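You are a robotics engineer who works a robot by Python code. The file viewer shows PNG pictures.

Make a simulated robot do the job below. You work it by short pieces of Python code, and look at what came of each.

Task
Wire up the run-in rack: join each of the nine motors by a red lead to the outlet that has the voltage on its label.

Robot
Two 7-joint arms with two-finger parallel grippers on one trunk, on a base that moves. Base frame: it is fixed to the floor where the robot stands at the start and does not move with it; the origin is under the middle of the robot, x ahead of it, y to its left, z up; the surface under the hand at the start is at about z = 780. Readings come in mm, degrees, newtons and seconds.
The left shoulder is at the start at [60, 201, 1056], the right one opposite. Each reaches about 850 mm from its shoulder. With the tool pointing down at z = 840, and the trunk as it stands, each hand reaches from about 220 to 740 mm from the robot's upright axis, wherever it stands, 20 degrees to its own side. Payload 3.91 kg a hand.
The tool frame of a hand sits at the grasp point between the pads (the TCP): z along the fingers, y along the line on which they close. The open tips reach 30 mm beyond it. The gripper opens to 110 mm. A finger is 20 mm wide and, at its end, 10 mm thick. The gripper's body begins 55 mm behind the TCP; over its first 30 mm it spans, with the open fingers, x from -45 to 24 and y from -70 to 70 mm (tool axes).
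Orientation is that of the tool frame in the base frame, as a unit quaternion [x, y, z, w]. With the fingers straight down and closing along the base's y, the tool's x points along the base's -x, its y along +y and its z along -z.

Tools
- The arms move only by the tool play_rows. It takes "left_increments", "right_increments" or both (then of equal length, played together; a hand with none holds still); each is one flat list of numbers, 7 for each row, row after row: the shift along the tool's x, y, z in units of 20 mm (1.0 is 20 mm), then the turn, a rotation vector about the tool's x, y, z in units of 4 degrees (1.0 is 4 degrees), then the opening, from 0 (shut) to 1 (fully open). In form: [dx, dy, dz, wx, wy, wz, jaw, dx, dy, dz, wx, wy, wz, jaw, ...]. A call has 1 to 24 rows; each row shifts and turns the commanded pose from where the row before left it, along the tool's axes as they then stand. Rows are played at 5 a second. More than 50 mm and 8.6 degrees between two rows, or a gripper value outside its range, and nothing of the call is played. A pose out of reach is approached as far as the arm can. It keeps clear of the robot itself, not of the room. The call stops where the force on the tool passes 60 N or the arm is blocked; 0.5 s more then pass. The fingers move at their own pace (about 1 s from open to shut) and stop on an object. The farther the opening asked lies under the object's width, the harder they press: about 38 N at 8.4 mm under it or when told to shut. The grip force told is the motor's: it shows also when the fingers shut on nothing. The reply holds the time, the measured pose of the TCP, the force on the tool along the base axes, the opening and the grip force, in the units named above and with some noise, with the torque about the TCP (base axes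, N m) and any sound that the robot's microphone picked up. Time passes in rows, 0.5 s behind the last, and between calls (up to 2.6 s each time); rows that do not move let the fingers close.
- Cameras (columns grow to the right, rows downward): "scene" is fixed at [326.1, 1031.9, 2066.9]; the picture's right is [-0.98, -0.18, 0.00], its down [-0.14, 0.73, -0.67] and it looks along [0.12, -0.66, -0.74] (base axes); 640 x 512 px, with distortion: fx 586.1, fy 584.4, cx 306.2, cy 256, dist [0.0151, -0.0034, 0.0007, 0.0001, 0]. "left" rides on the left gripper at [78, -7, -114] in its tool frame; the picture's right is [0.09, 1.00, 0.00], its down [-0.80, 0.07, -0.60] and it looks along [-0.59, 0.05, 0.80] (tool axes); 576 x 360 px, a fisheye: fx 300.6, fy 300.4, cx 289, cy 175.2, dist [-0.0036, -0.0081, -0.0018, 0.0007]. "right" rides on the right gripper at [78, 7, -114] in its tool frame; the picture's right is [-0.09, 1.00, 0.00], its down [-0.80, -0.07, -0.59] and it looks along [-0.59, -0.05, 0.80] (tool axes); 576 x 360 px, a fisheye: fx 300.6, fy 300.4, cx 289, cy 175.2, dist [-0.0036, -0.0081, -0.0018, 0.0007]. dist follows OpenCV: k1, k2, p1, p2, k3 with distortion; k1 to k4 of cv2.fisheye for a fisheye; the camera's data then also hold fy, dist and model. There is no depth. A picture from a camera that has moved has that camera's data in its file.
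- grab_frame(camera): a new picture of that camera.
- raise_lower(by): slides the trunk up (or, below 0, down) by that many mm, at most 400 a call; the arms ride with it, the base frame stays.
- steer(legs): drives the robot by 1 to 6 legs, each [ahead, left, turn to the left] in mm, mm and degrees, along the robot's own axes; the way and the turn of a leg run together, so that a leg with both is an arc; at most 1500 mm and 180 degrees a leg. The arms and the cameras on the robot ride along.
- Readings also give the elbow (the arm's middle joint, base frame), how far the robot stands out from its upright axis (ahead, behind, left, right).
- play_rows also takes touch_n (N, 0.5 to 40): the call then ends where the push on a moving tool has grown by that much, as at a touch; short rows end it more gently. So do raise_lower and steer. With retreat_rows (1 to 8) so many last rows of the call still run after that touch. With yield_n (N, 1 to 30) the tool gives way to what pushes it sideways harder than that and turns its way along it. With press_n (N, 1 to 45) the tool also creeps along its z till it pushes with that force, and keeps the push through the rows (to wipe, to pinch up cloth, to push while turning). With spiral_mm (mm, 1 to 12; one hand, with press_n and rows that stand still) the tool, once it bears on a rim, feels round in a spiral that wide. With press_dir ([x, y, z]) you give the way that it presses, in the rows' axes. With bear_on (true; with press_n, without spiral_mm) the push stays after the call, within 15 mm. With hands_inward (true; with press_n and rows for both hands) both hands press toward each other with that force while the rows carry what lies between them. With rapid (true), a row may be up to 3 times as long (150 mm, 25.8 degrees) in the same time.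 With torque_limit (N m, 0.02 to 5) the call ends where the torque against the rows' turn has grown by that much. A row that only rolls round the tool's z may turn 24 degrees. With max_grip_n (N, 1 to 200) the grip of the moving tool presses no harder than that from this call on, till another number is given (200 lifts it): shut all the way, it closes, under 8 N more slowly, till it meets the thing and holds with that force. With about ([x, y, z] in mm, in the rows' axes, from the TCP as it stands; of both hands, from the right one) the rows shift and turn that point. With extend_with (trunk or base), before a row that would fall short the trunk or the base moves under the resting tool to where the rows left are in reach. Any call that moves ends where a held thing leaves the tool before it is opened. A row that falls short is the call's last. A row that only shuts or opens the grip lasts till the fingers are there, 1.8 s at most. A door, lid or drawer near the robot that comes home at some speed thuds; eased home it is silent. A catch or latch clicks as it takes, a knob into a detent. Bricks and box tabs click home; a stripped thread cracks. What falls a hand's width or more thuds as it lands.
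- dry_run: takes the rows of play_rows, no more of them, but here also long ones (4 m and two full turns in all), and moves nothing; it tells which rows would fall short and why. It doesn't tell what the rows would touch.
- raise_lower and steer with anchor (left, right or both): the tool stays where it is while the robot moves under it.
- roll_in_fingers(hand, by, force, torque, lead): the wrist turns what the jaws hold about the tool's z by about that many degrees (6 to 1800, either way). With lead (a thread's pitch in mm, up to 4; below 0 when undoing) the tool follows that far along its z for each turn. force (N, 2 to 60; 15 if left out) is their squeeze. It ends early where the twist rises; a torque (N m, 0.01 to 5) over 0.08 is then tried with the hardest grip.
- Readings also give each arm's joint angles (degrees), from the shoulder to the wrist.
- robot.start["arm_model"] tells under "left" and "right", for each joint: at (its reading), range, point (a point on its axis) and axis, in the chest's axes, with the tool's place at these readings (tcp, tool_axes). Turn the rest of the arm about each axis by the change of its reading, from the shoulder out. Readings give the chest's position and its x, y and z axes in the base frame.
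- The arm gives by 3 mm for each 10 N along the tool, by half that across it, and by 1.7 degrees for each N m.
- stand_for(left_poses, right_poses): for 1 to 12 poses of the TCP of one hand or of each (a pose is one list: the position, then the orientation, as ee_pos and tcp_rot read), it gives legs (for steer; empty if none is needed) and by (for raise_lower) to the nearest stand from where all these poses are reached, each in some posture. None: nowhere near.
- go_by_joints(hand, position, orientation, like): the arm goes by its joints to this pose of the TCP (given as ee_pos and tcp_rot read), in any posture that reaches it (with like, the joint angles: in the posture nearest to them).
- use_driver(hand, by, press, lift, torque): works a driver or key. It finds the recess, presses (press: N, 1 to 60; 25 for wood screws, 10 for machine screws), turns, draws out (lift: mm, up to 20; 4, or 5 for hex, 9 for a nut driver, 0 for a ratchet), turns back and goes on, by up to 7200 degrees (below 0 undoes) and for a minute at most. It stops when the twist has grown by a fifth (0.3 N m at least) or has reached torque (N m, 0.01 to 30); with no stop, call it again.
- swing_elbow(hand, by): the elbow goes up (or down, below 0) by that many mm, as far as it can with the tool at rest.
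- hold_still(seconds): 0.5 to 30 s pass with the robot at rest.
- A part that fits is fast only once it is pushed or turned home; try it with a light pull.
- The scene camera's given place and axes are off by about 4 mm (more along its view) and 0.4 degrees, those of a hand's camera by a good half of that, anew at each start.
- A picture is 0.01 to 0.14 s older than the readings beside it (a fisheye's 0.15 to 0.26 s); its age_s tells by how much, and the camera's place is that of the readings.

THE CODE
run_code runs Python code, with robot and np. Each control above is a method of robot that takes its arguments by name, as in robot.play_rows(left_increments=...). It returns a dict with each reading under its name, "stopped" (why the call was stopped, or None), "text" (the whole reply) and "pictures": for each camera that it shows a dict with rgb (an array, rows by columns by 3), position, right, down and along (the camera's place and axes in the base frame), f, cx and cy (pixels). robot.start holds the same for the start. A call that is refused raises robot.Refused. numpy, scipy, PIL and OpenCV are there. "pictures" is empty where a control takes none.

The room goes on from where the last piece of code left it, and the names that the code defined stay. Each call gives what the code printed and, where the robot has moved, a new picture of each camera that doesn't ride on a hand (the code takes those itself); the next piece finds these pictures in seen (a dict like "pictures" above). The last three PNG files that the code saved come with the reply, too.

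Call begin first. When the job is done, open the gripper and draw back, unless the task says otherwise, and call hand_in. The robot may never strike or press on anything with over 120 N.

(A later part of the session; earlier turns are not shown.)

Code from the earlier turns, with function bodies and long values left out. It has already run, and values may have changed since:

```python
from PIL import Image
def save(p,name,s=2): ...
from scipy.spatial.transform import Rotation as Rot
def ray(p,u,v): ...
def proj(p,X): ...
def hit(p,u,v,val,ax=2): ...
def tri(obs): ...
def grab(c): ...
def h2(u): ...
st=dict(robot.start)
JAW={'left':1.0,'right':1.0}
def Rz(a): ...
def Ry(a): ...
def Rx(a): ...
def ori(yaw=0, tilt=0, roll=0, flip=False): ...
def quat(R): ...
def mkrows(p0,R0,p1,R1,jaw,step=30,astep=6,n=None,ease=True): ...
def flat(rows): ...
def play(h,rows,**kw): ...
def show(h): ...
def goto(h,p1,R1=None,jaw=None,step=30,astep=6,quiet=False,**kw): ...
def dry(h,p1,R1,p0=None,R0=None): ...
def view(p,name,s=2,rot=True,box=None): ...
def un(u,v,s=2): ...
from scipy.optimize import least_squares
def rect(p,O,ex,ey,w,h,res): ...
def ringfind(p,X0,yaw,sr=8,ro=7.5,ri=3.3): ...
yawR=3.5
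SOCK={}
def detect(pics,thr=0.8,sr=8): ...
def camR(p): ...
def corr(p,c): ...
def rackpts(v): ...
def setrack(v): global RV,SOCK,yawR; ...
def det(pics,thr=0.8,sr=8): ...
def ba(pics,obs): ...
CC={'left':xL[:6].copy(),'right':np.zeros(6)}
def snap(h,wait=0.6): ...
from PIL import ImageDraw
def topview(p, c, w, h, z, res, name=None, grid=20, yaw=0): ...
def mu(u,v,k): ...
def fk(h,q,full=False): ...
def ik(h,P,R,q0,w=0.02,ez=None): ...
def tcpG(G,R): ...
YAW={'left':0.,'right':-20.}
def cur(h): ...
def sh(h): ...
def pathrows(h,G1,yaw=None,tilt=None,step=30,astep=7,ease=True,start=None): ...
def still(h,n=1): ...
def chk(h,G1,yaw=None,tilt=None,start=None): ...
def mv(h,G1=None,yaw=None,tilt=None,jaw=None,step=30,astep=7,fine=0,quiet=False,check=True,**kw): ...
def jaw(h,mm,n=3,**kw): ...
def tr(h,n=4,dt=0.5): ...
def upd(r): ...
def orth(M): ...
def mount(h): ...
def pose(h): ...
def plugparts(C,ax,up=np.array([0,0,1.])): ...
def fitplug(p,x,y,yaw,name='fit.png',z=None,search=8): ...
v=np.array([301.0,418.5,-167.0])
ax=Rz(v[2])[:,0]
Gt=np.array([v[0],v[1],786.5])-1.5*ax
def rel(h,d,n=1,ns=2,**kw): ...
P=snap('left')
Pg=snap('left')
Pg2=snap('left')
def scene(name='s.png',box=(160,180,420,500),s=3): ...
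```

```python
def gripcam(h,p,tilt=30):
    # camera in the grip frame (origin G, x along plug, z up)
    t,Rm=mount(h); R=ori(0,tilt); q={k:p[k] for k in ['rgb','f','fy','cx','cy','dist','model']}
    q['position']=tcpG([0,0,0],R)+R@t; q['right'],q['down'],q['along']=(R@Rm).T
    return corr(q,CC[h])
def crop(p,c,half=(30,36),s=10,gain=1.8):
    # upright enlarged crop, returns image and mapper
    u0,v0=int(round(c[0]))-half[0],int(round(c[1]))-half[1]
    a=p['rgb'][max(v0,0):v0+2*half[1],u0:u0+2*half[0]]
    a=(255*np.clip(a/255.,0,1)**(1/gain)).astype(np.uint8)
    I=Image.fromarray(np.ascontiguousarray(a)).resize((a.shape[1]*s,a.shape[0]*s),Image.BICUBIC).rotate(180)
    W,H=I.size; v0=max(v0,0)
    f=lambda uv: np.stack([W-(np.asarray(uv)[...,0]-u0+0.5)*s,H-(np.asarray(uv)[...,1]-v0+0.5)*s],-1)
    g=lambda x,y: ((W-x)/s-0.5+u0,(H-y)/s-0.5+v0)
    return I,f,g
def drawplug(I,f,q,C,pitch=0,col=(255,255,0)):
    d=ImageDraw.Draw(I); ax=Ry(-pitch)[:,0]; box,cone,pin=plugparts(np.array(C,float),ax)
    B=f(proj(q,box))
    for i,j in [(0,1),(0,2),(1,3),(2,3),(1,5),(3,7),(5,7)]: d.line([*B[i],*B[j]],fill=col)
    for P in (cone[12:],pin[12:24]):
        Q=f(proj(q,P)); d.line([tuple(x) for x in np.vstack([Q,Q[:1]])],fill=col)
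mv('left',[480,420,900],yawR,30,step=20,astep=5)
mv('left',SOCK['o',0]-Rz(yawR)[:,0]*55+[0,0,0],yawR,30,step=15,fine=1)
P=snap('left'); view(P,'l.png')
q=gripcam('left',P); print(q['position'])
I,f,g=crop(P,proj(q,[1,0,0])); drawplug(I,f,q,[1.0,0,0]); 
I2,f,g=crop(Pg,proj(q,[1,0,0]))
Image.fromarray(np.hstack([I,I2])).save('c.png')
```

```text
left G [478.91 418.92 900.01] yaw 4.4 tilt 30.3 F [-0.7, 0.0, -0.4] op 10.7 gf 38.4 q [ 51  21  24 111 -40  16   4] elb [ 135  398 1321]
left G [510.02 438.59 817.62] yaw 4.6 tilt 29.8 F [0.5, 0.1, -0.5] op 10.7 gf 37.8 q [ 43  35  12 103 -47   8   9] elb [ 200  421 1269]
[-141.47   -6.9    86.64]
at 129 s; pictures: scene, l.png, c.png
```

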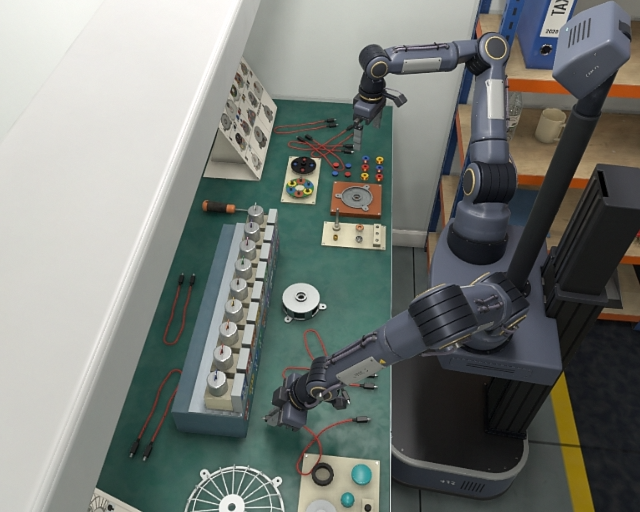

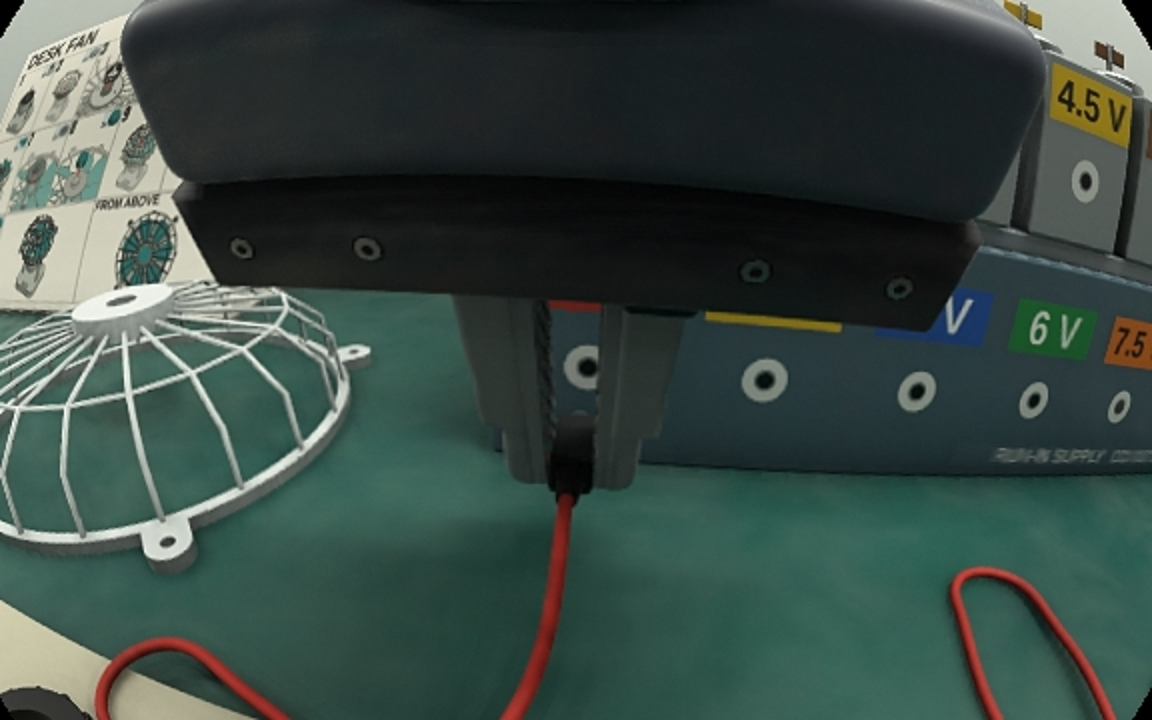

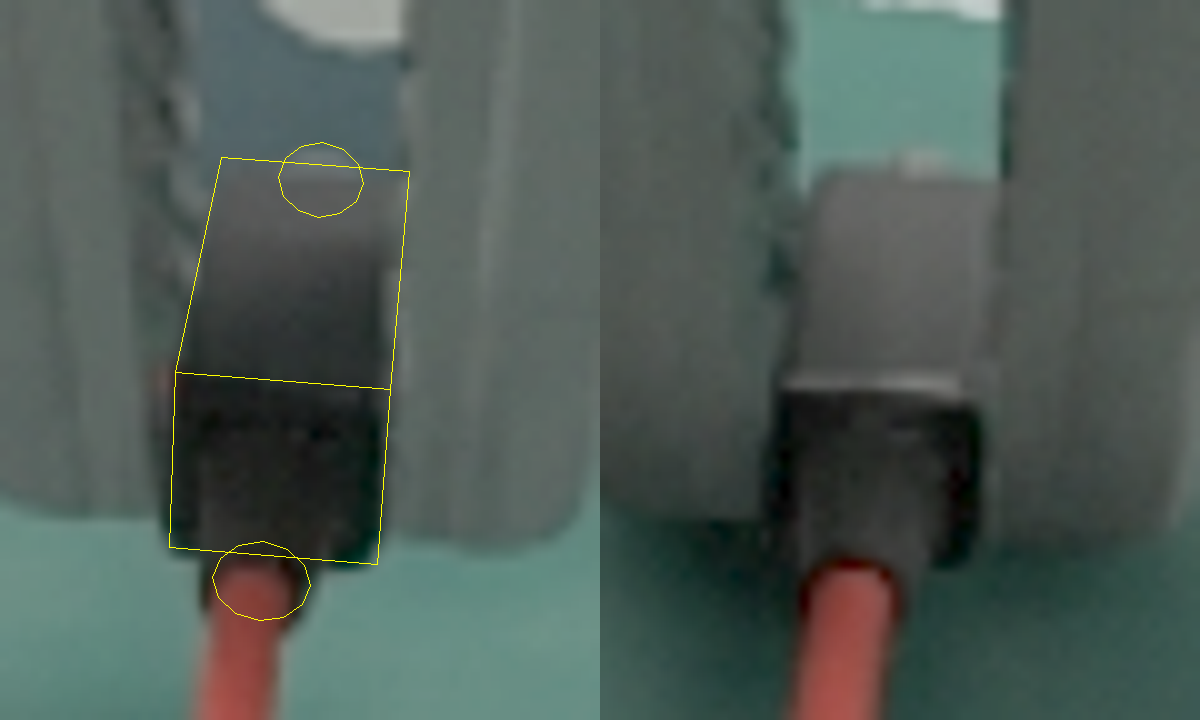

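```python
upd(robot.swing_elbow(hand='left',by=-90)); sh('left')
USED=set()
def locate(h,p,key,verbose=True,thr=0.88,sr=6):
    # returns the socket's place in the grip frame, and rack yaw relative to grip
    obs=[]
    for k,X0 in SOCK.items():
        uv=proj(p,X0)
        if k in USED or not(12<uv[0]<564 and 10<uv[1]<350) or np.linalg.norm(X0-p['position'])>340: continue
        X,s,_=ringfind(p,X0,yawR,sr,ro=8.7,ri=3.7)
        if s>thr: obs.append((k,proj(p,X),s))
    Pv=SOCK[key]
    def tf(x,X): return Pv+x[:3]+Rot.from_rotvec(np.radians(x[3:])).as_matrix()@(X-Pv)
    def res(x): return np.concatenate([(proj(p,tf(x,SOCK[k]))-uv)/0.2 for k,uv,s in obs]+[x[:3]/1.5,x[3:]/0.25])
    s=least_squares(res,np.zeros(6),loss='soft_l1')
    Xw=tf(s.x,Pv); q=gripcam(h,p,TILT[h]); M=camR(q)@camR(p).T
    Xg=q['position']+M@(Xw-p['position']); n=M@Rot.from_rotvec(np.radians(s.x[3:])).as_matrix()@Rz(yawR)[:,0]
    if verbose: print(len(obs),'rings',[k[0]+str(k[1]) for k,_,_ in obs],'shift',s.x,'rms %.2f'%(0.2*np.sqrt((s.fun[:-6]**2).mean()) if obs else 0),'sock in grip',Xg,'n',n*57.3)
    return Xg,M.T
TILT={'left':30,'right':30}
TIP=np.array([22,0.3,-0.3])
def align(h,key,dist,tip=None,it=3,tol=0.4):
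    tip=TIP if tip is None else tip
    for i in range(it+1):
        P=snap(h,0.5); Xg,Mi=locate(h,P,key)
        e=Xg-tip-[dist,0,0]
        if (np.hypot(e[1],e[2])<tol and abs(e[0])<1.5) or i==it: break
        rel(h,Mi@e,n=max(1,int(np.linalg.norm(e)/8)+1),ns=1)
    return P,Xg
def tipview(h,P,Xg=None,name='c.png',C=(1,0,0)):
    q=gripcam(h,P,TILT[h]); I,f,g=crop(P,proj(q,[12,0,0]),half=(30,40),s=8)
    d=ImageDraw.Draw(I)
    if C is not None: drawplug(I,f,q,C)
    if Xg is not None:
        th=np.linspace(0,2*np.pi,30)
        for r in (8.7,3.7): d.line([tuple(x) for x in f(proj(q,Xg+r*np.stack([0*th,np.cos(th),np.sin(th)],1)))],fill=(0,255,255))
    if name: I.save(name)
    return I
P,Xg=align('left',('o',0),12); I1=tipview('left',P,Xg,None)
P,Xg=align('left',('o',0),4); I2=tipview('left',P,Xg,None); sh('left')
Image.fromarray(np.hstack([I1,I2])).save('c.png')
```

```text
left G [509.74 439.11 817.91] yaw 4.6 tilt 29.9 F [-0.3, 0.3, -0.9] op 10.7 gf 38.5 q [ 74  50  57 103 -92  34  35] elb [ 133  511 1174]
5 rings ['o1', 'o2', 'o3', 'm3', 'o4'] shift [-0.51 -0.11  0.76  0.02  0.12 -0.03] rms 0.04 sock in grip [54.29 -0.79  2.1 ] n [57.3  -0.06  0.03]
4 rings ['o1', 'o2', 'o3', 'm3'] shift [ 0.18 -1.69  0.24 -0.05  0.15 -0.02] rms 0.04 sock in grip [34.03  0.41  0.01] n [57.3   0.05  0.02]
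4 rings ['o1', 'o2', 'o3', 'm3'] shift [ 0.04 -1.65  0.4  -0.04  0.14 -0.03] rms 0.03 sock in grip [33.98  0.59  0.13] n [57.3   0.06  0.02]
3 rings ['o1', 'o2', 'o3'] shift [ 0.62 -0.28  0.6   0.06  0.    0.01] rms 0.01 sock in grip [26.03  0.74  0.2 ] n [57.3   0.03  0.17]
3 rings ['o1', 'o2', 'o3'] shift [0.5  0.3  0.33 0.02 0.   0.05] rms 0.02 sock in grip [26.42 -0.35 -0.94] n [57.3  -0.03  0.06]
3 rings ['o1', 'o2', 'o3'] shift [0.78 0.41 0.43 0.09 0.01 0.  ] rms 0.01 sock in grip [25.5  -0.44  0.02] n [57.3  -0.01  0.15]
left G [539.86 441.08 819.47] yaw 4.6 tilt 29.9 F [0.0, 0.0, -0.6] op 10.7 gf 38.1 q [ 70  52  57  98 -90  36  32] elb [ 149  506 1162]
at 137 s; pictures: scene, c.png
```

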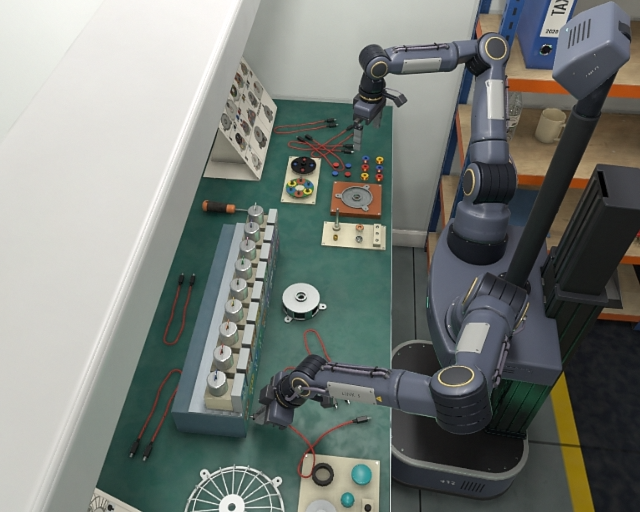

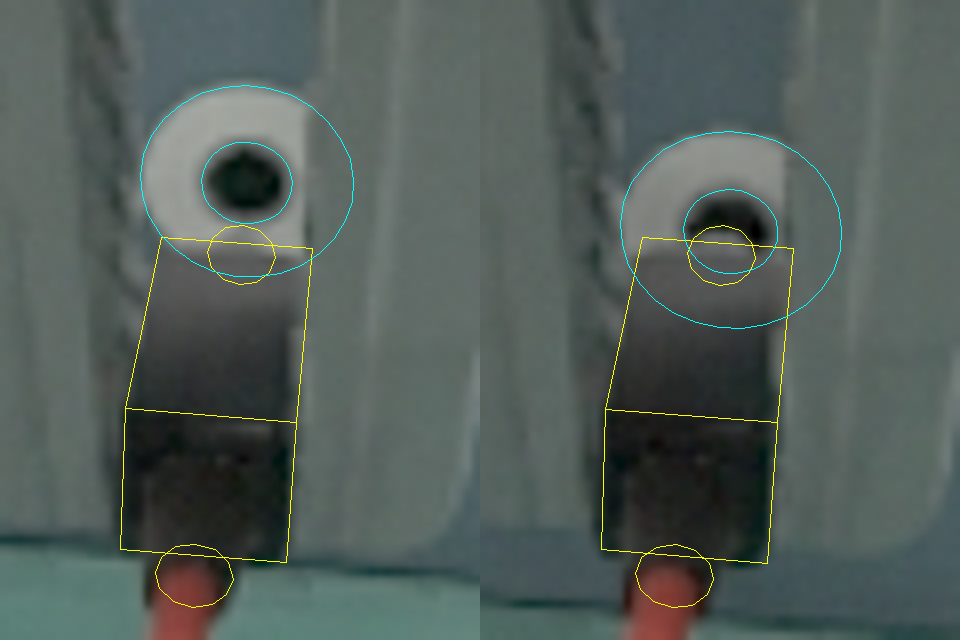

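```python
nR=Rz(yawR)[:,0]
def Fr(h): return Rz(-yawR)@np.array(st[h+'_ft_force'])
def snd(r): return [l for l in r['text'].split('\n') if 'sound' in l or 'click' in l or 'heard' in l or 'microphone' in l]
rel('left',Rz(yawR)@[1.5,-0.5,0],ns=1)
for i in range(8):
    r=rel('left',nR*1.5,ns=3)
    P=snap('left'); Xg,_=locate('left',P,('o',0),False); print(i,Xg,Fr('left'),st['left_moment'],snd(r))
    if Fr('left')[0]<-10: break
tipview('left',P,Xg)
```

```text
0 [23.09  0.26 -0.81] [-1.05  0.69  1.4 ] [0.01, 0.0, 0.03] []
1 [21.67  0.34 -0.72] [-2.95 -0.47  0.4 ] [0.01, 0.1, 0.01] []
2 [20.93  0.26 -0.8 ] [-3.84 -0.4   2.2 ] [-0.02, 0.04, -0.02] []
3 [19.6   0.32 -0.88] [-6.25  0.9   1.9 ] [0.02, 0.04, 0.01] []
4 [19.04  0.25 -0.92] [-7.26 -0.42  2.3 ] [-0.03, 0.09, -0.04] []
5 [18.33  0.42 -0.68] [-8.74  1.1   2.4 ] [0.01, 0.14, 0.0] []
6 [17.82  0.35 -0.83] [-10.92   1.47   3.1 ] [0.02, 0.15, 0.04] []
at 148 s; pictures: scene, c.png
```

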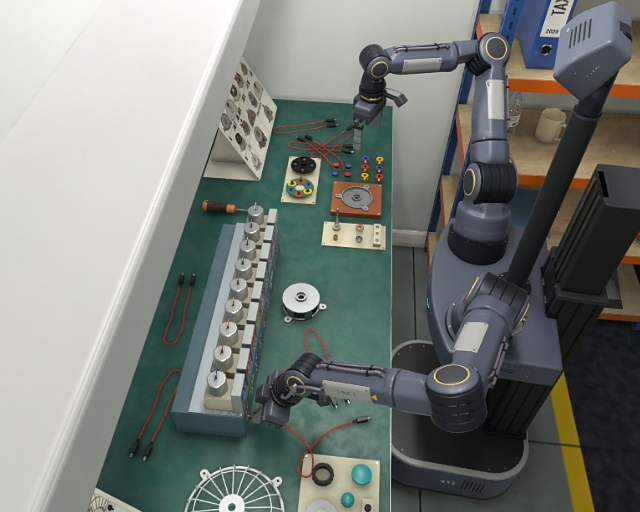

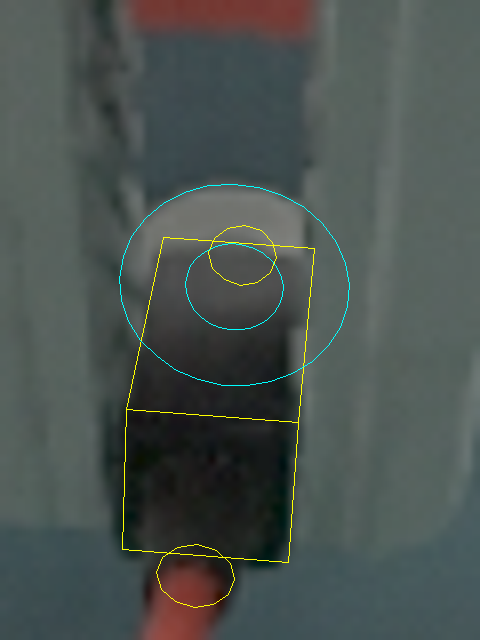

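```python
for i in range(8):
    r=rel('left',nR*1.5+[0,0,-0.1],ns=3)
    P=snap('left'); Xg,_=locate('left',P,('o',0),False); print(i,Xg,Fr('left'),st['left_moment'],cur('left')[0],snd(r))
    if Fr('left')[0]<-20: break
print(r['text'][-400:])
tipview('left',P,Xg)
```

```text
0 [14.67  0.34 -0.84] [-7.8   1.53  2.5 ] [0.02, 0.1, 0.02] [550.46 441.17 821.26] ['heard: snap']
1 [13.77  0.35 -0.68] [-9.    0.32  2.4 ] [-0.01, 0.13, 0.0] [551.19 440.3  820.41] []
2 [14.1   0.21 -0.91] [-12.48  -1.81   0.6 ] [-0.06, 0.21, -0.07] [550.1  440.87 820.22] []
3 [13.97  0.23 -0.82] [-15.6   -0.66   3.7 ] [-0.05, 0.23, -0.02] [550.56 441.39 820.14] []
4 [13.54  0.34 -0.55] [-19.96  -1.22   4.  ] [-0.05, 0.22, -0.09] [552.13 439.9  821.23] []
5 [13.94  0.21 -0.7 ] [-21.64  -0.88   4.4 ] [-0.07, 0.31, -0.07] [551.04 441.19 820.  ] []
nt angles: [73.1, 31.5, 93.9, 97.2, -49.6, 93.7, 43.9]
right_elbow: [112.2, -456.9, 1263.8]
left joints allow a turn about the tool's z of: [200.0, -140.0]
trunk travel left (down, up): [-498.0, 92.0]
robot x, y, heading: [1.9, 2.1, -0.0]
stands out: [561.0, 287.0, 577.0, 539.0]
chest position: [0.1, -0.2, 1053.6]
chest axes: [[1.0, 0.0001, 0.0006], [-0.0001, 1.0, 0.0002], [-0.0006, -0.0002, 1.0]]
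at 157 s; pictures: scene, c.png
```

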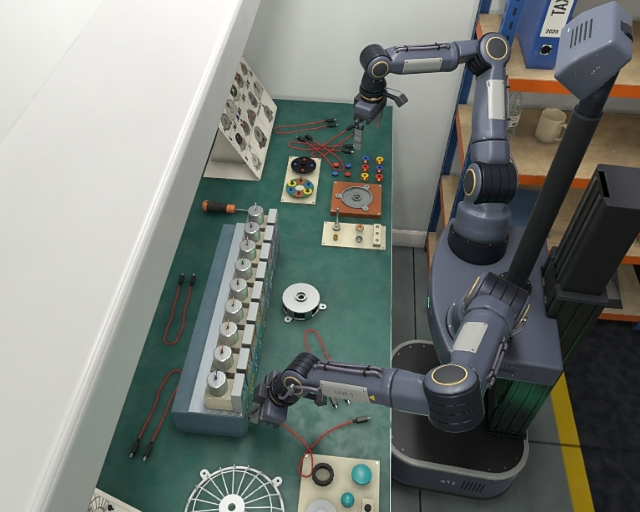

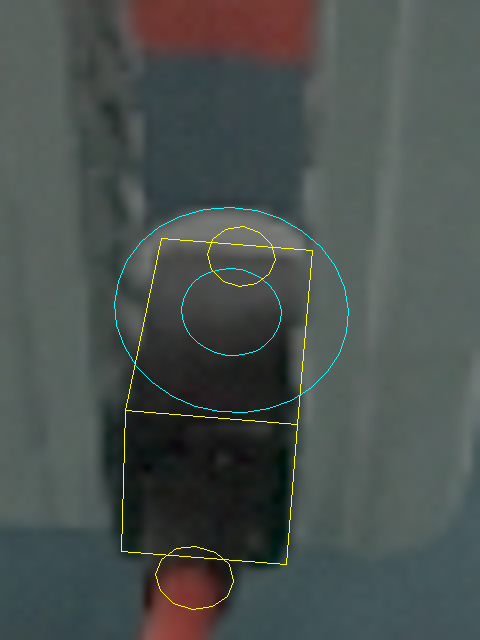

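```python
rel('left',-nR*8.5,n=3,ns=3); P=snap('left'); print(locate('left',P,('o',0),False)[0],Fr('left'))
rel('left',-nR*1.5,n=1,ns=3); P=snap('left'); print(locate('left',P,('o',0),False)[0],Fr('left'))
rel('left',nR*1.0,n=1,ns=2)
r=jaw('left',24); print(snd(r)); USED.add(('o',0))
rel('left',Rz(yawR)@[-25,0,45],n=4); 
mv('left',[470,400,880],yawR,20,jaw=60)
P=snap('left'); view(P,'l.png')
```

```text
[13.8   0.24 -0.54] [-3.49  0.28 -0.6 ]
[13.79  0.27 -0.53] [ 2.7   2.39 -1.5 ]
[]
left G [469.61 399.23 880.4 ] yaw 4.6 tilt 19.9 F [-0.4, 0.1, 0.0] op 60.1 gf 0.1 q [ 74  39  66 108 -73  48  29] elb [ 118  484 1231]
at 165 s; pictures: scene, l.png
```

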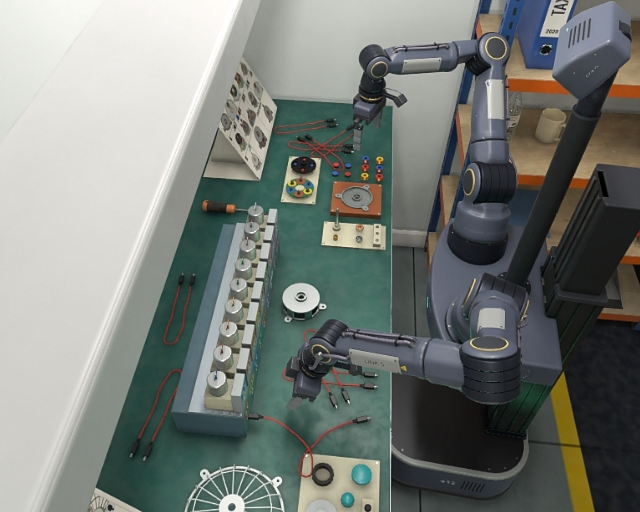

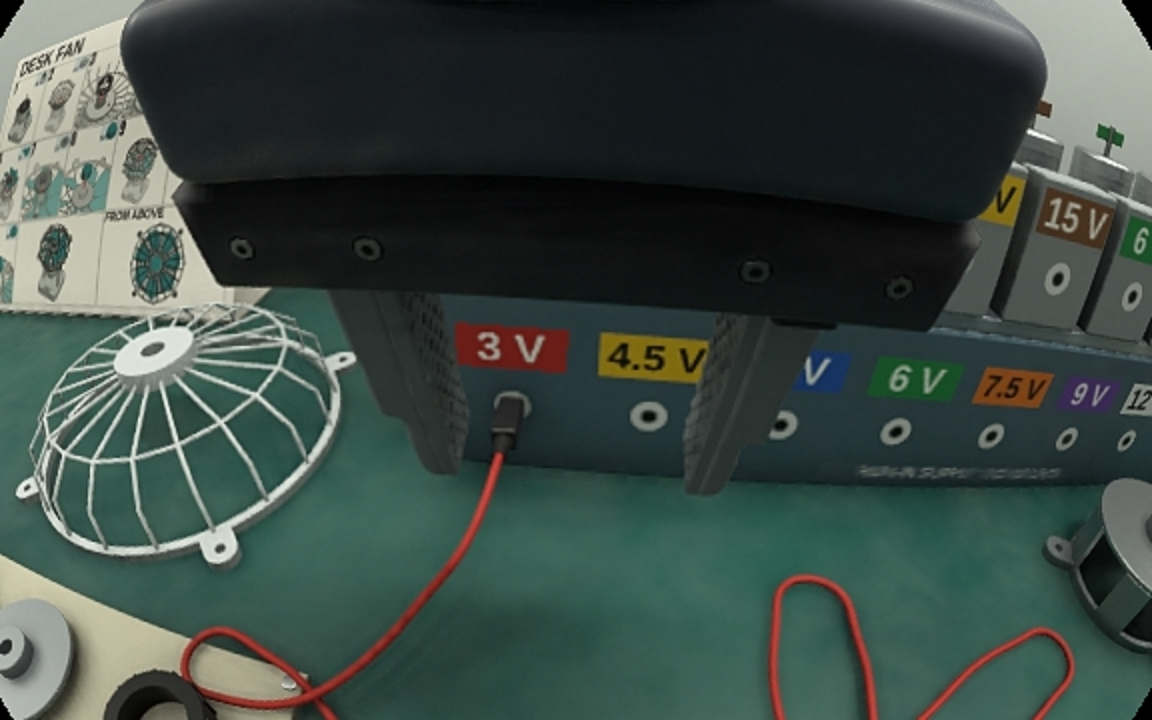

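```python
def hover(h,x,y,yaw,tilt=30,dz=42,name='fit.png',search=8,**kw):
    ax=Rz(yaw)[:,0]
    mv(h,np.array([x,y,786+dz])+6*ax,yaw,tilt,jaw=40,step=20,**kw)
    P=snap(h); v,im=fitplug(P,x,y,yaw,name,search=search); return v,P,im
def grasp(h,v,tilt=30,op=23,back=1.5,name='c.png',lift=25):
    ax=Rz(v[2])[:,0]; Gt=np.array([v[0],v[1],786.0])-back*ax; TILT[h]=tilt
    G0=cur(h)[0]
    rows,*_=pathrows(h,Gt+[0,0,G0[2]-786],v[2],tilt,step=10,astep=4); JAW[h]=op/110
    for r_ in rows: r_[6]=JAW[h]
    play(h,rows+still(h,2)); YAW[h]=v[2]
    R=pose(h)[1]; dz=G0[2]-786
    r=rel(h,[0,0,-(dz-7)],n=int((dz-7)/5)+1,ns=0,touch_n=4)
    if r['stopped']: sh(h); raise RuntimeError('early touch')
    r=rel(h,[0,0,-13.5],n=9,ns=0,touch_n=3)
    zt=cur(h)[0][2]
    if not r['stopped'] or zt>788.5: sh(h); raise RuntimeError('odd touch')
    rel(h,[0,0,1.0],ns=1)
    P0=snap(h,0.5); jaw(h,0,n=2); P1=snap(h,0.5)
    rel(h,[0,0,lift],n=3,ns=1); P2=snap(h,0.5)
    print('touch z %.1f'%zt,'opening',st[h+'_opening'])
    if name: Image.fromarray(np.hstack([tipview(h,P0,None,None,None),tipview(h,P1,None,None,None),tipview(h,P2,None,None)])).save(name)
    return P2
def seat(h,key,tip=None,name='c.png'):
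    n=Rz(yawR)[:,0]
    P,Xg=align(h,key,10,tip,it=2,tol=0.8)
    P,Xg=align(h,key,3,tip,it=3,tol=0.5); I1=tipview(h,P,Xg,None,None)
    r=rel(h,n*10.5,n=7,ns=0,touch_n=7); s=snd(r)
    P=snap(h,0.5); X1=locate(h,P,key,False)[0]; print('in1',X1,Fr(h),s)
    if X1[0]>Xg[0]-4.0:
        Image.fromarray(np.hstack([I1,tipview(h,P,X1,None,None)])).save(name); raise RuntimeError('pin not entering')
    r=rel(h,n*21,n=14,ns=0,touch_n=16); s+=snd(r)
    P=snap(h,0.5); X2=locate(h,P,key,False)[0]; print('in2',X2,Fr(h),s)
    Image.fromarray(np.hstack([I1,tipview(h,P,X2,None)])).save(name)
    return X2,s
def release(h,key,pull=True):
    n=Rz(yawR)[:,0]
    upd(robot.hold_still(seconds=0.5)); F=Fr(h)
    d=(F[0]-2.5)/2.8
    rel(h,n*d,n=2,ns=3); P=snap(h,0.5); X=locate(h,P,key,False)[0]; F=Fr(h); print('pull',X,F)
    rel(h,n*F[0]/3.5,ns=1)
    r=jaw(h,24); USED.add(key)
    r2=rel(h,Rz(yawR)@[-22,0,45],n=4,ns=1); print(snd(r),snd(r2))
mv('left',[440,290,980],0,-10,jaw=110)
P=snap('left'); topview(P,[400,300],420,320,785,0.4,'t1.png',40)
```

```text
left G [439.23 289.42 980.63] yaw -0.1 tilt -10.2 F [0.6, -0.4, -0.2] op 110.1 gf 0.1 q [ 46  39  66  91 -50  92  28] elb [ 206  434 1247]
at 168 s; pictures: scene, t1.png
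```

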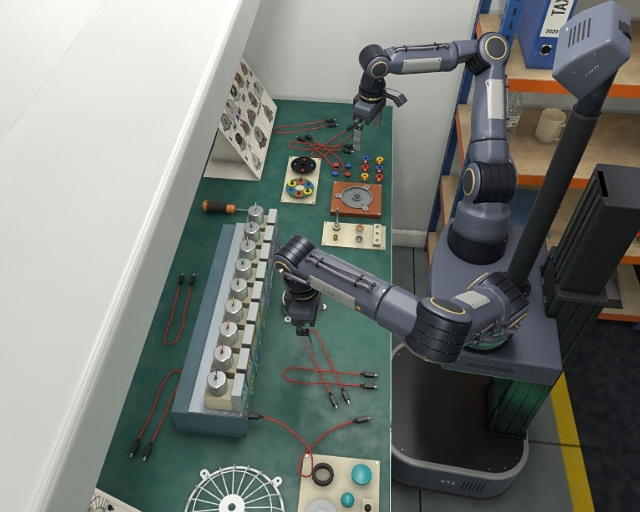

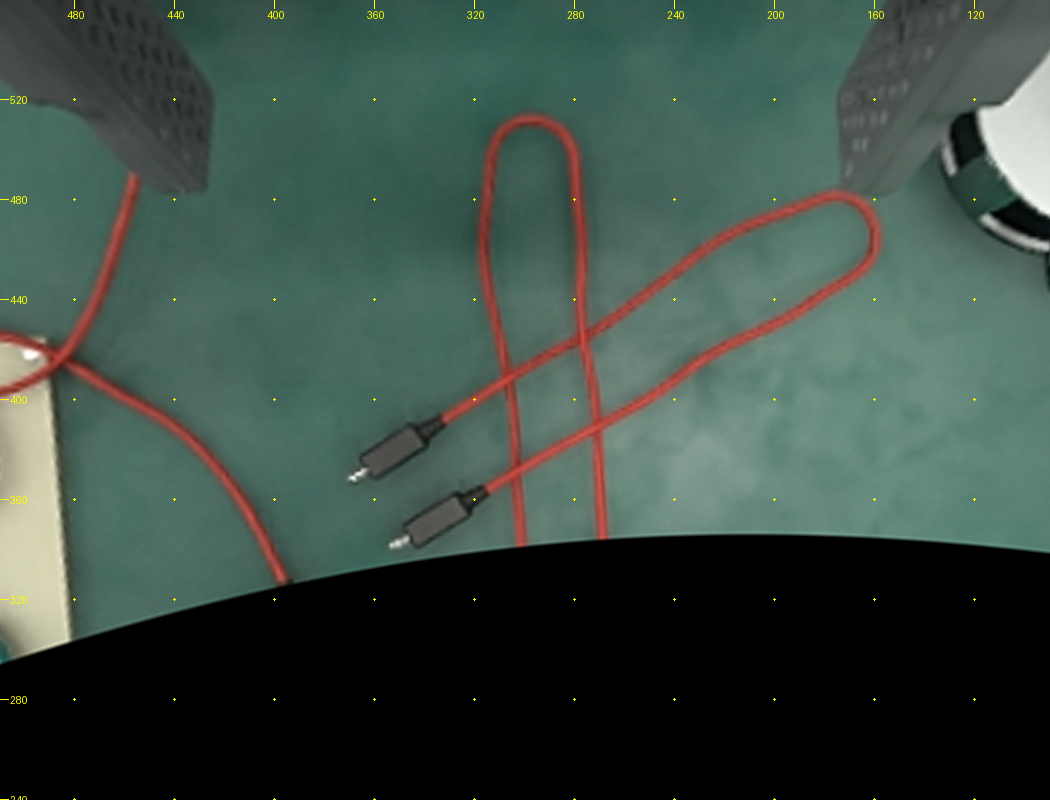

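```python
print(chk('left',[379,352,900],122,30))
print(chk('left',[379,352,830],122,30))
```

```text
every row is in reach
every row is in reach
at 168 s; pictures: scene
```

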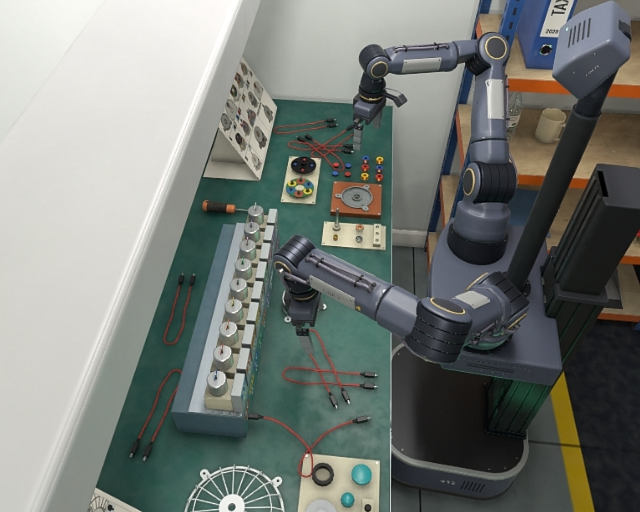

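```python
mv('left',[400,310,900],122,25,jaw=60)
mv('left',[400,300,830],122,30)
P=snap('left'); view(P,'l.png',4,box=(189,0,389,150))
v,P,im=hover('left',379,352,122)
```

```text
left G [400.19 309.69 900.24] yaw 122.0 tilt 24.7 F [0.3, 0.6, 0.2] op 59.7 gf 0.0 q [ 28  36  37 105 -59  82 161] elb [ 234  384 1276]
left G [399.14 301.01 829.93] yaw 121.9 tilt 30.0 F [0.3, 0.1, 0.0] op 59.7 gf 0.1 q [ 24  48  31 104 -67  80 170] elb [ 293  372 1230]
left G [376.73 357.04 827.71] yaw 121.8 tilt 29.9 F [0.2, -0.4, 0.3] op 39.7 gf 0.0 q [ 32  43  30 108 -70  76 165] elb [ 260  402 1247]
plug [381.11 350.01 121.94] score 358
at 177 s; pictures: scene, l.png, fit.png
```

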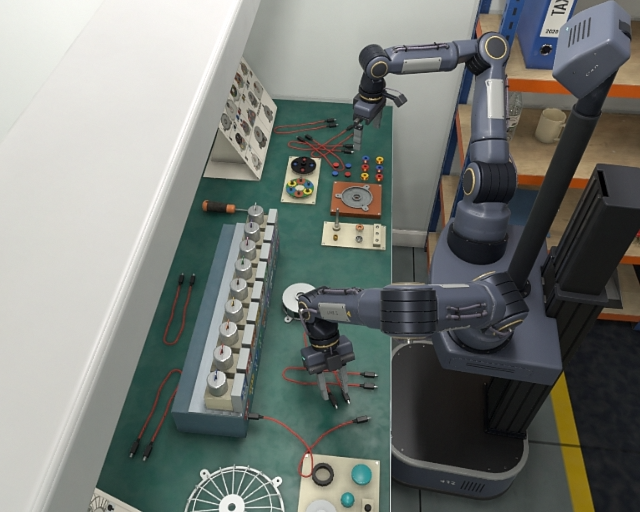

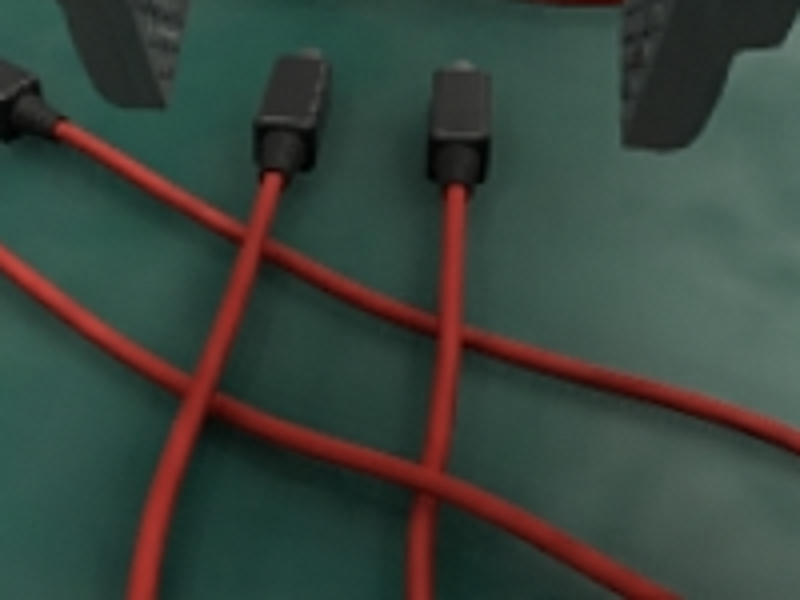

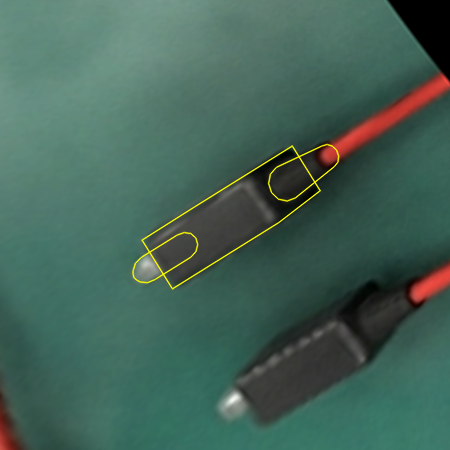

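```python
P=grasp('left',v)
mv('left',[400,320,900],100,30,step=15,astep=5)
view(snap('left'),'l.png'); scene('s1.png');
```

```text
STOPPED: stopped in row 8 (left hand): the force on the tool changed by as much as was asked; the commanded pose now li
touch z 784.8 opening 11.0
left G [398.56 319.33 899.95] yaw 100.2 tilt 30.1 F [0.9, -0.3, 0.3] op 11.0 gf 37.9 q [ 25  34  35 112 -69  79 150] elb [ 233  373 1288]
at 188 s; pictures: scene, c.png, l.png, s1.png
```

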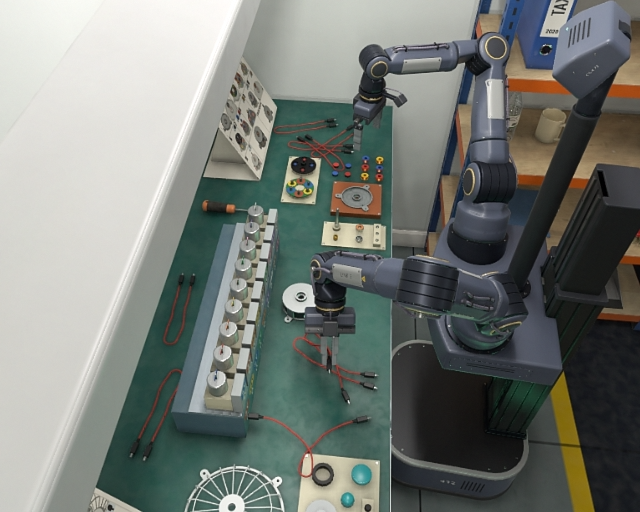

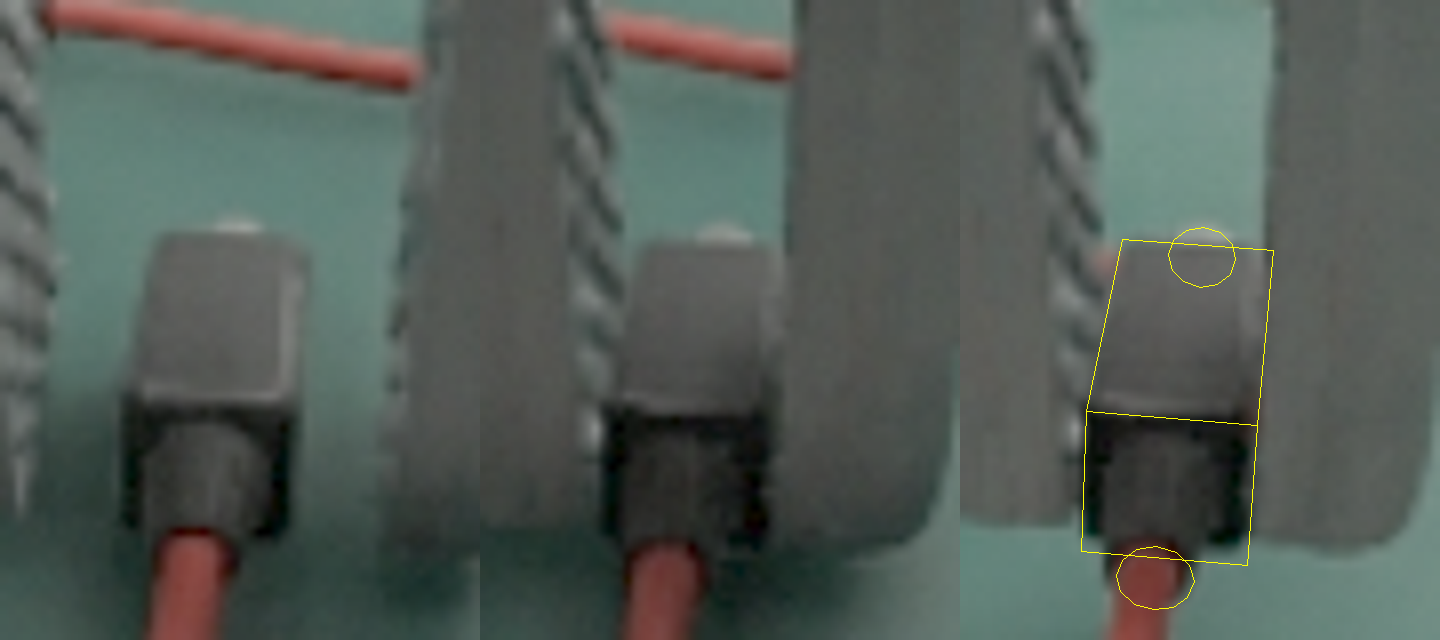

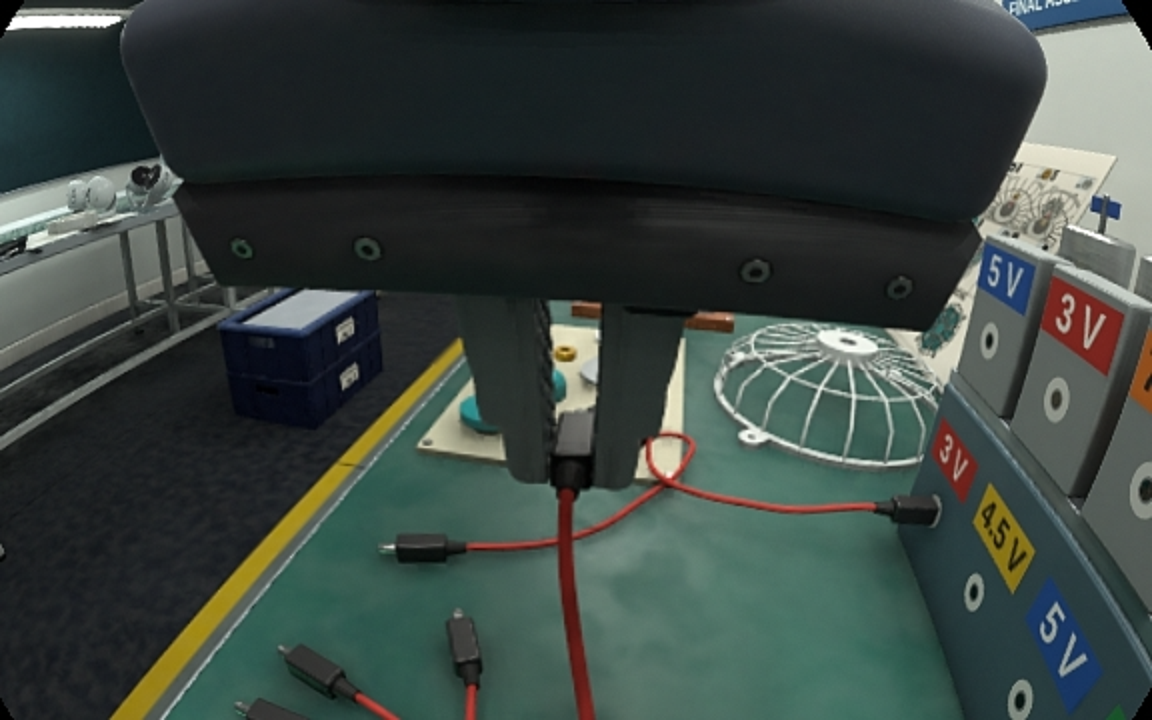

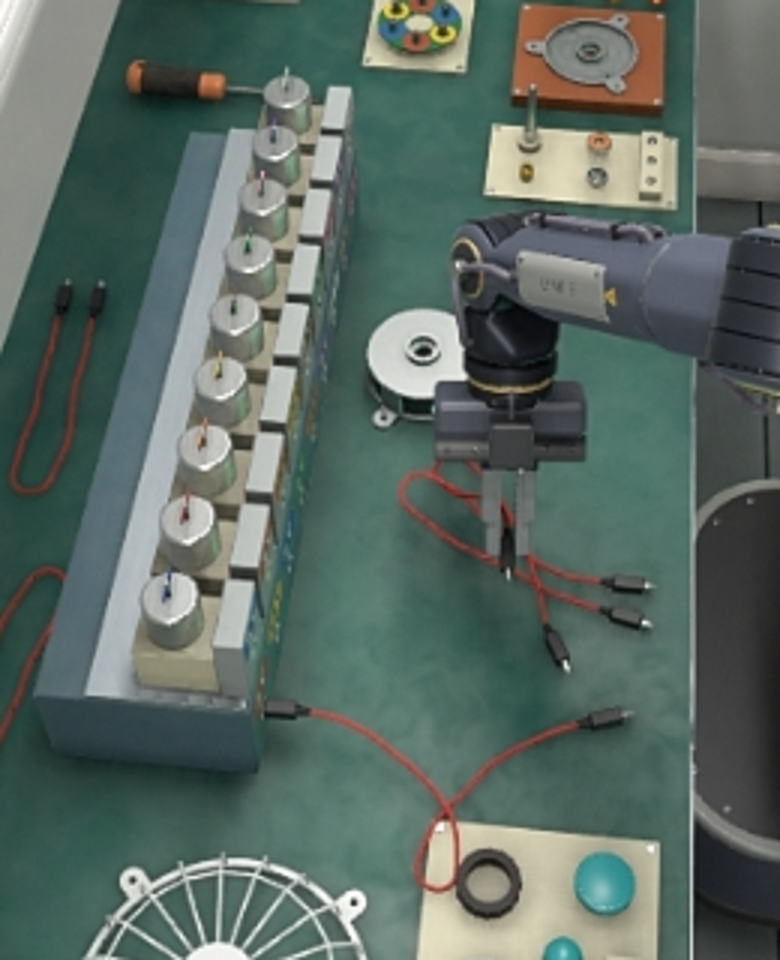

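```python
mv('left',[450,330,880],50,30,step=15,astep=5)
mv('left',[490,365,860],yawR,30,step=15,astep=5)
def wristfix(h,qmin=28):
    for i in range(3):
        q6=abs(st[h+'_joint angles'][5])
        if q6>=qmin: break
        upd(robot.swing_elbow(hand=h,by=-50))
    sh(h)
def front(h,key,d=50):
    mv(h,SOCK[key]-Rz(yawR)[:,0]*d,yawR,TILT[h],step=15,astep=5,quiet=True); wristfix(h)
front('left',('o',1))
view(snap('left'),'l.png'); scene('s1.png');
```

```text
left G [451.76 331.6  880.33] yaw 49.8 tilt 30.0 F [-0.8, -0.2, -0.4] op 11.0 gf 37.6 q [ 36  30  38 122 -93  55 115] elb [ 201  392 1292]
left G [488.76 365.16 860.3 ] yaw 4.9 tilt 30.1 F [-0.1, 0.1, 0.5] op 11.0 gf 38.3 q [ 53  30  35 116 -90  21  55] elb [ 159  428 1283]
left G [519.7  374.34 818.18] yaw 4.5 tilt 30.2 F [0.2, 0.3, 0.7] op 11.0 gf 38.1 q [  62   46   50  109 -101   33   54] elb [ 172  482 1196]
at 197 s; pictures: scene, l.png, s1.png
```

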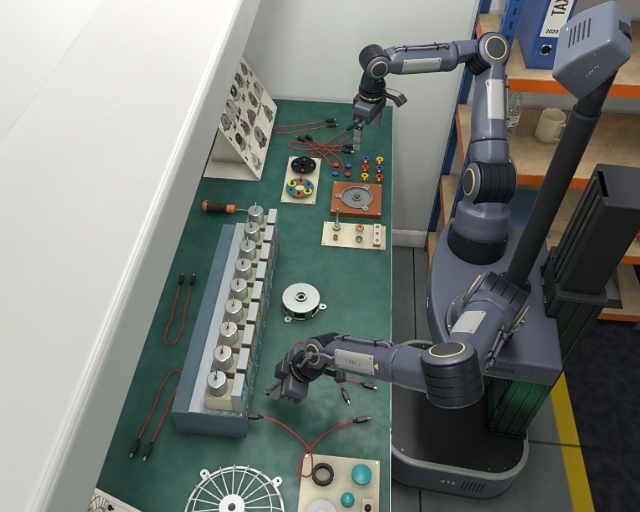

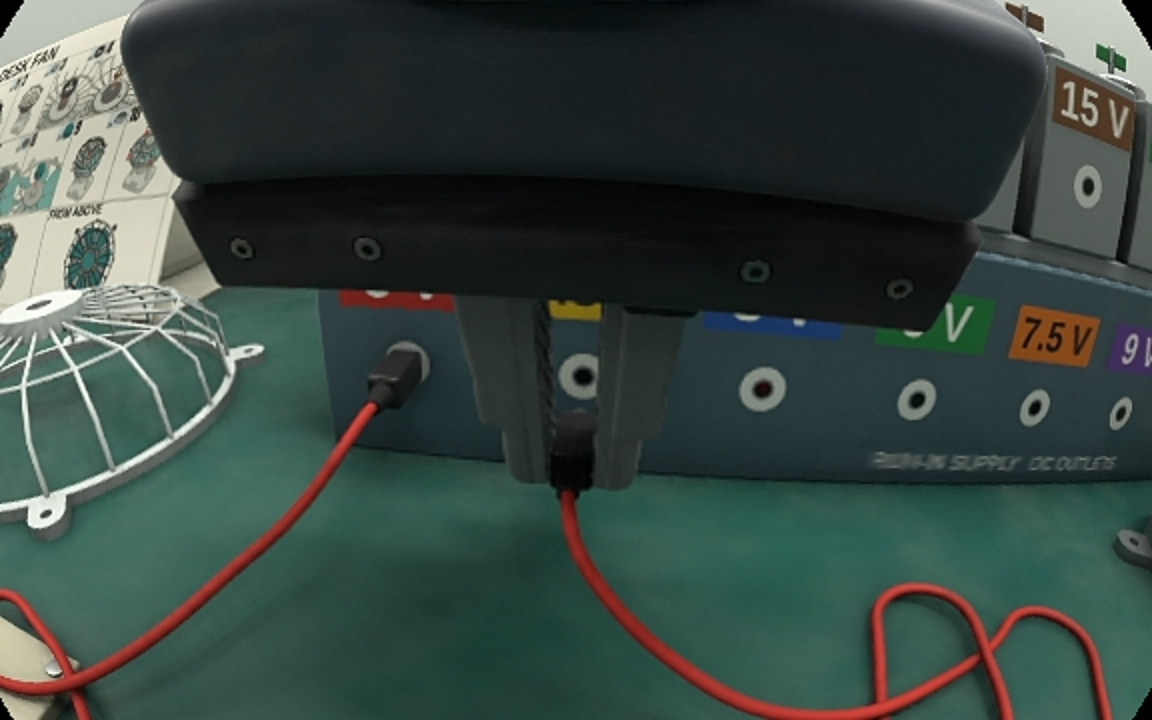

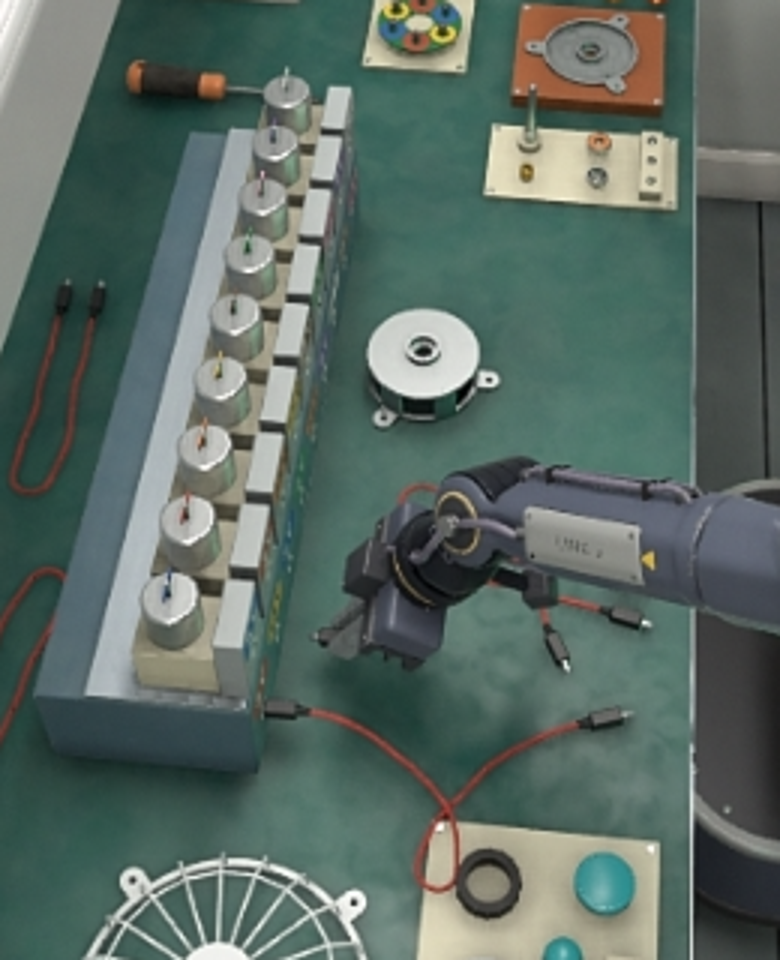

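```python
TIP=np.array([23,0.3,-0.6])
X,s=seat('left',('o',1))
```

```text
5 rings ['o2', 'o3', 'o4', 'm4', 'o5'] shift [-0.12  0.24  0.28  0.03  0.01  0.03] rms 0.02 sock in grip [49.85  0.89  0.64] n [57.3   0.13 -0.19]
4 rings ['o2', 'o3', 'o4', 'm4'] shift [-0.57  0.24  0.23 -0.1   0.1  -0.03] rms 0.03 sock in grip [32.92 -0.01 -0.48] n [57.3   0.16 -0.17]
4 rings ['o2', 'o3', 'o4', 'm4'] shift [-0.54  0.32  0.23 -0.1   0.11 -0.02] rms 0.03 sock in grip [32.94  0.08 -0.59] n [57.3   0.19 -0.19]
3 rings ['o2', 'o3', 'o4'] shift [ 0.17  0.39  0.11  0.1   0.01 -0.05] rms 0.01 sock in grip [25.46  0.31 -0.3 ] n [57.3   0.22 -0.06]
STOPPED: stopped in row 6 (left hand): the force on the tool changed by as much as was asked; the commanded pose now li
in1 [21.12  0.26 -0.49] [ 1.08 -0.29 -1.6 ] []
STOPPED: stopped in row 10 (left hand): the force on the tool changed by as much as was asked; the commanded pose now l
in2 [15.76  0.38 -0.32] [-2.56 -0.7  -0.2 ] ['heard: snap']
at 206 s; pictures: scene, c.png
```

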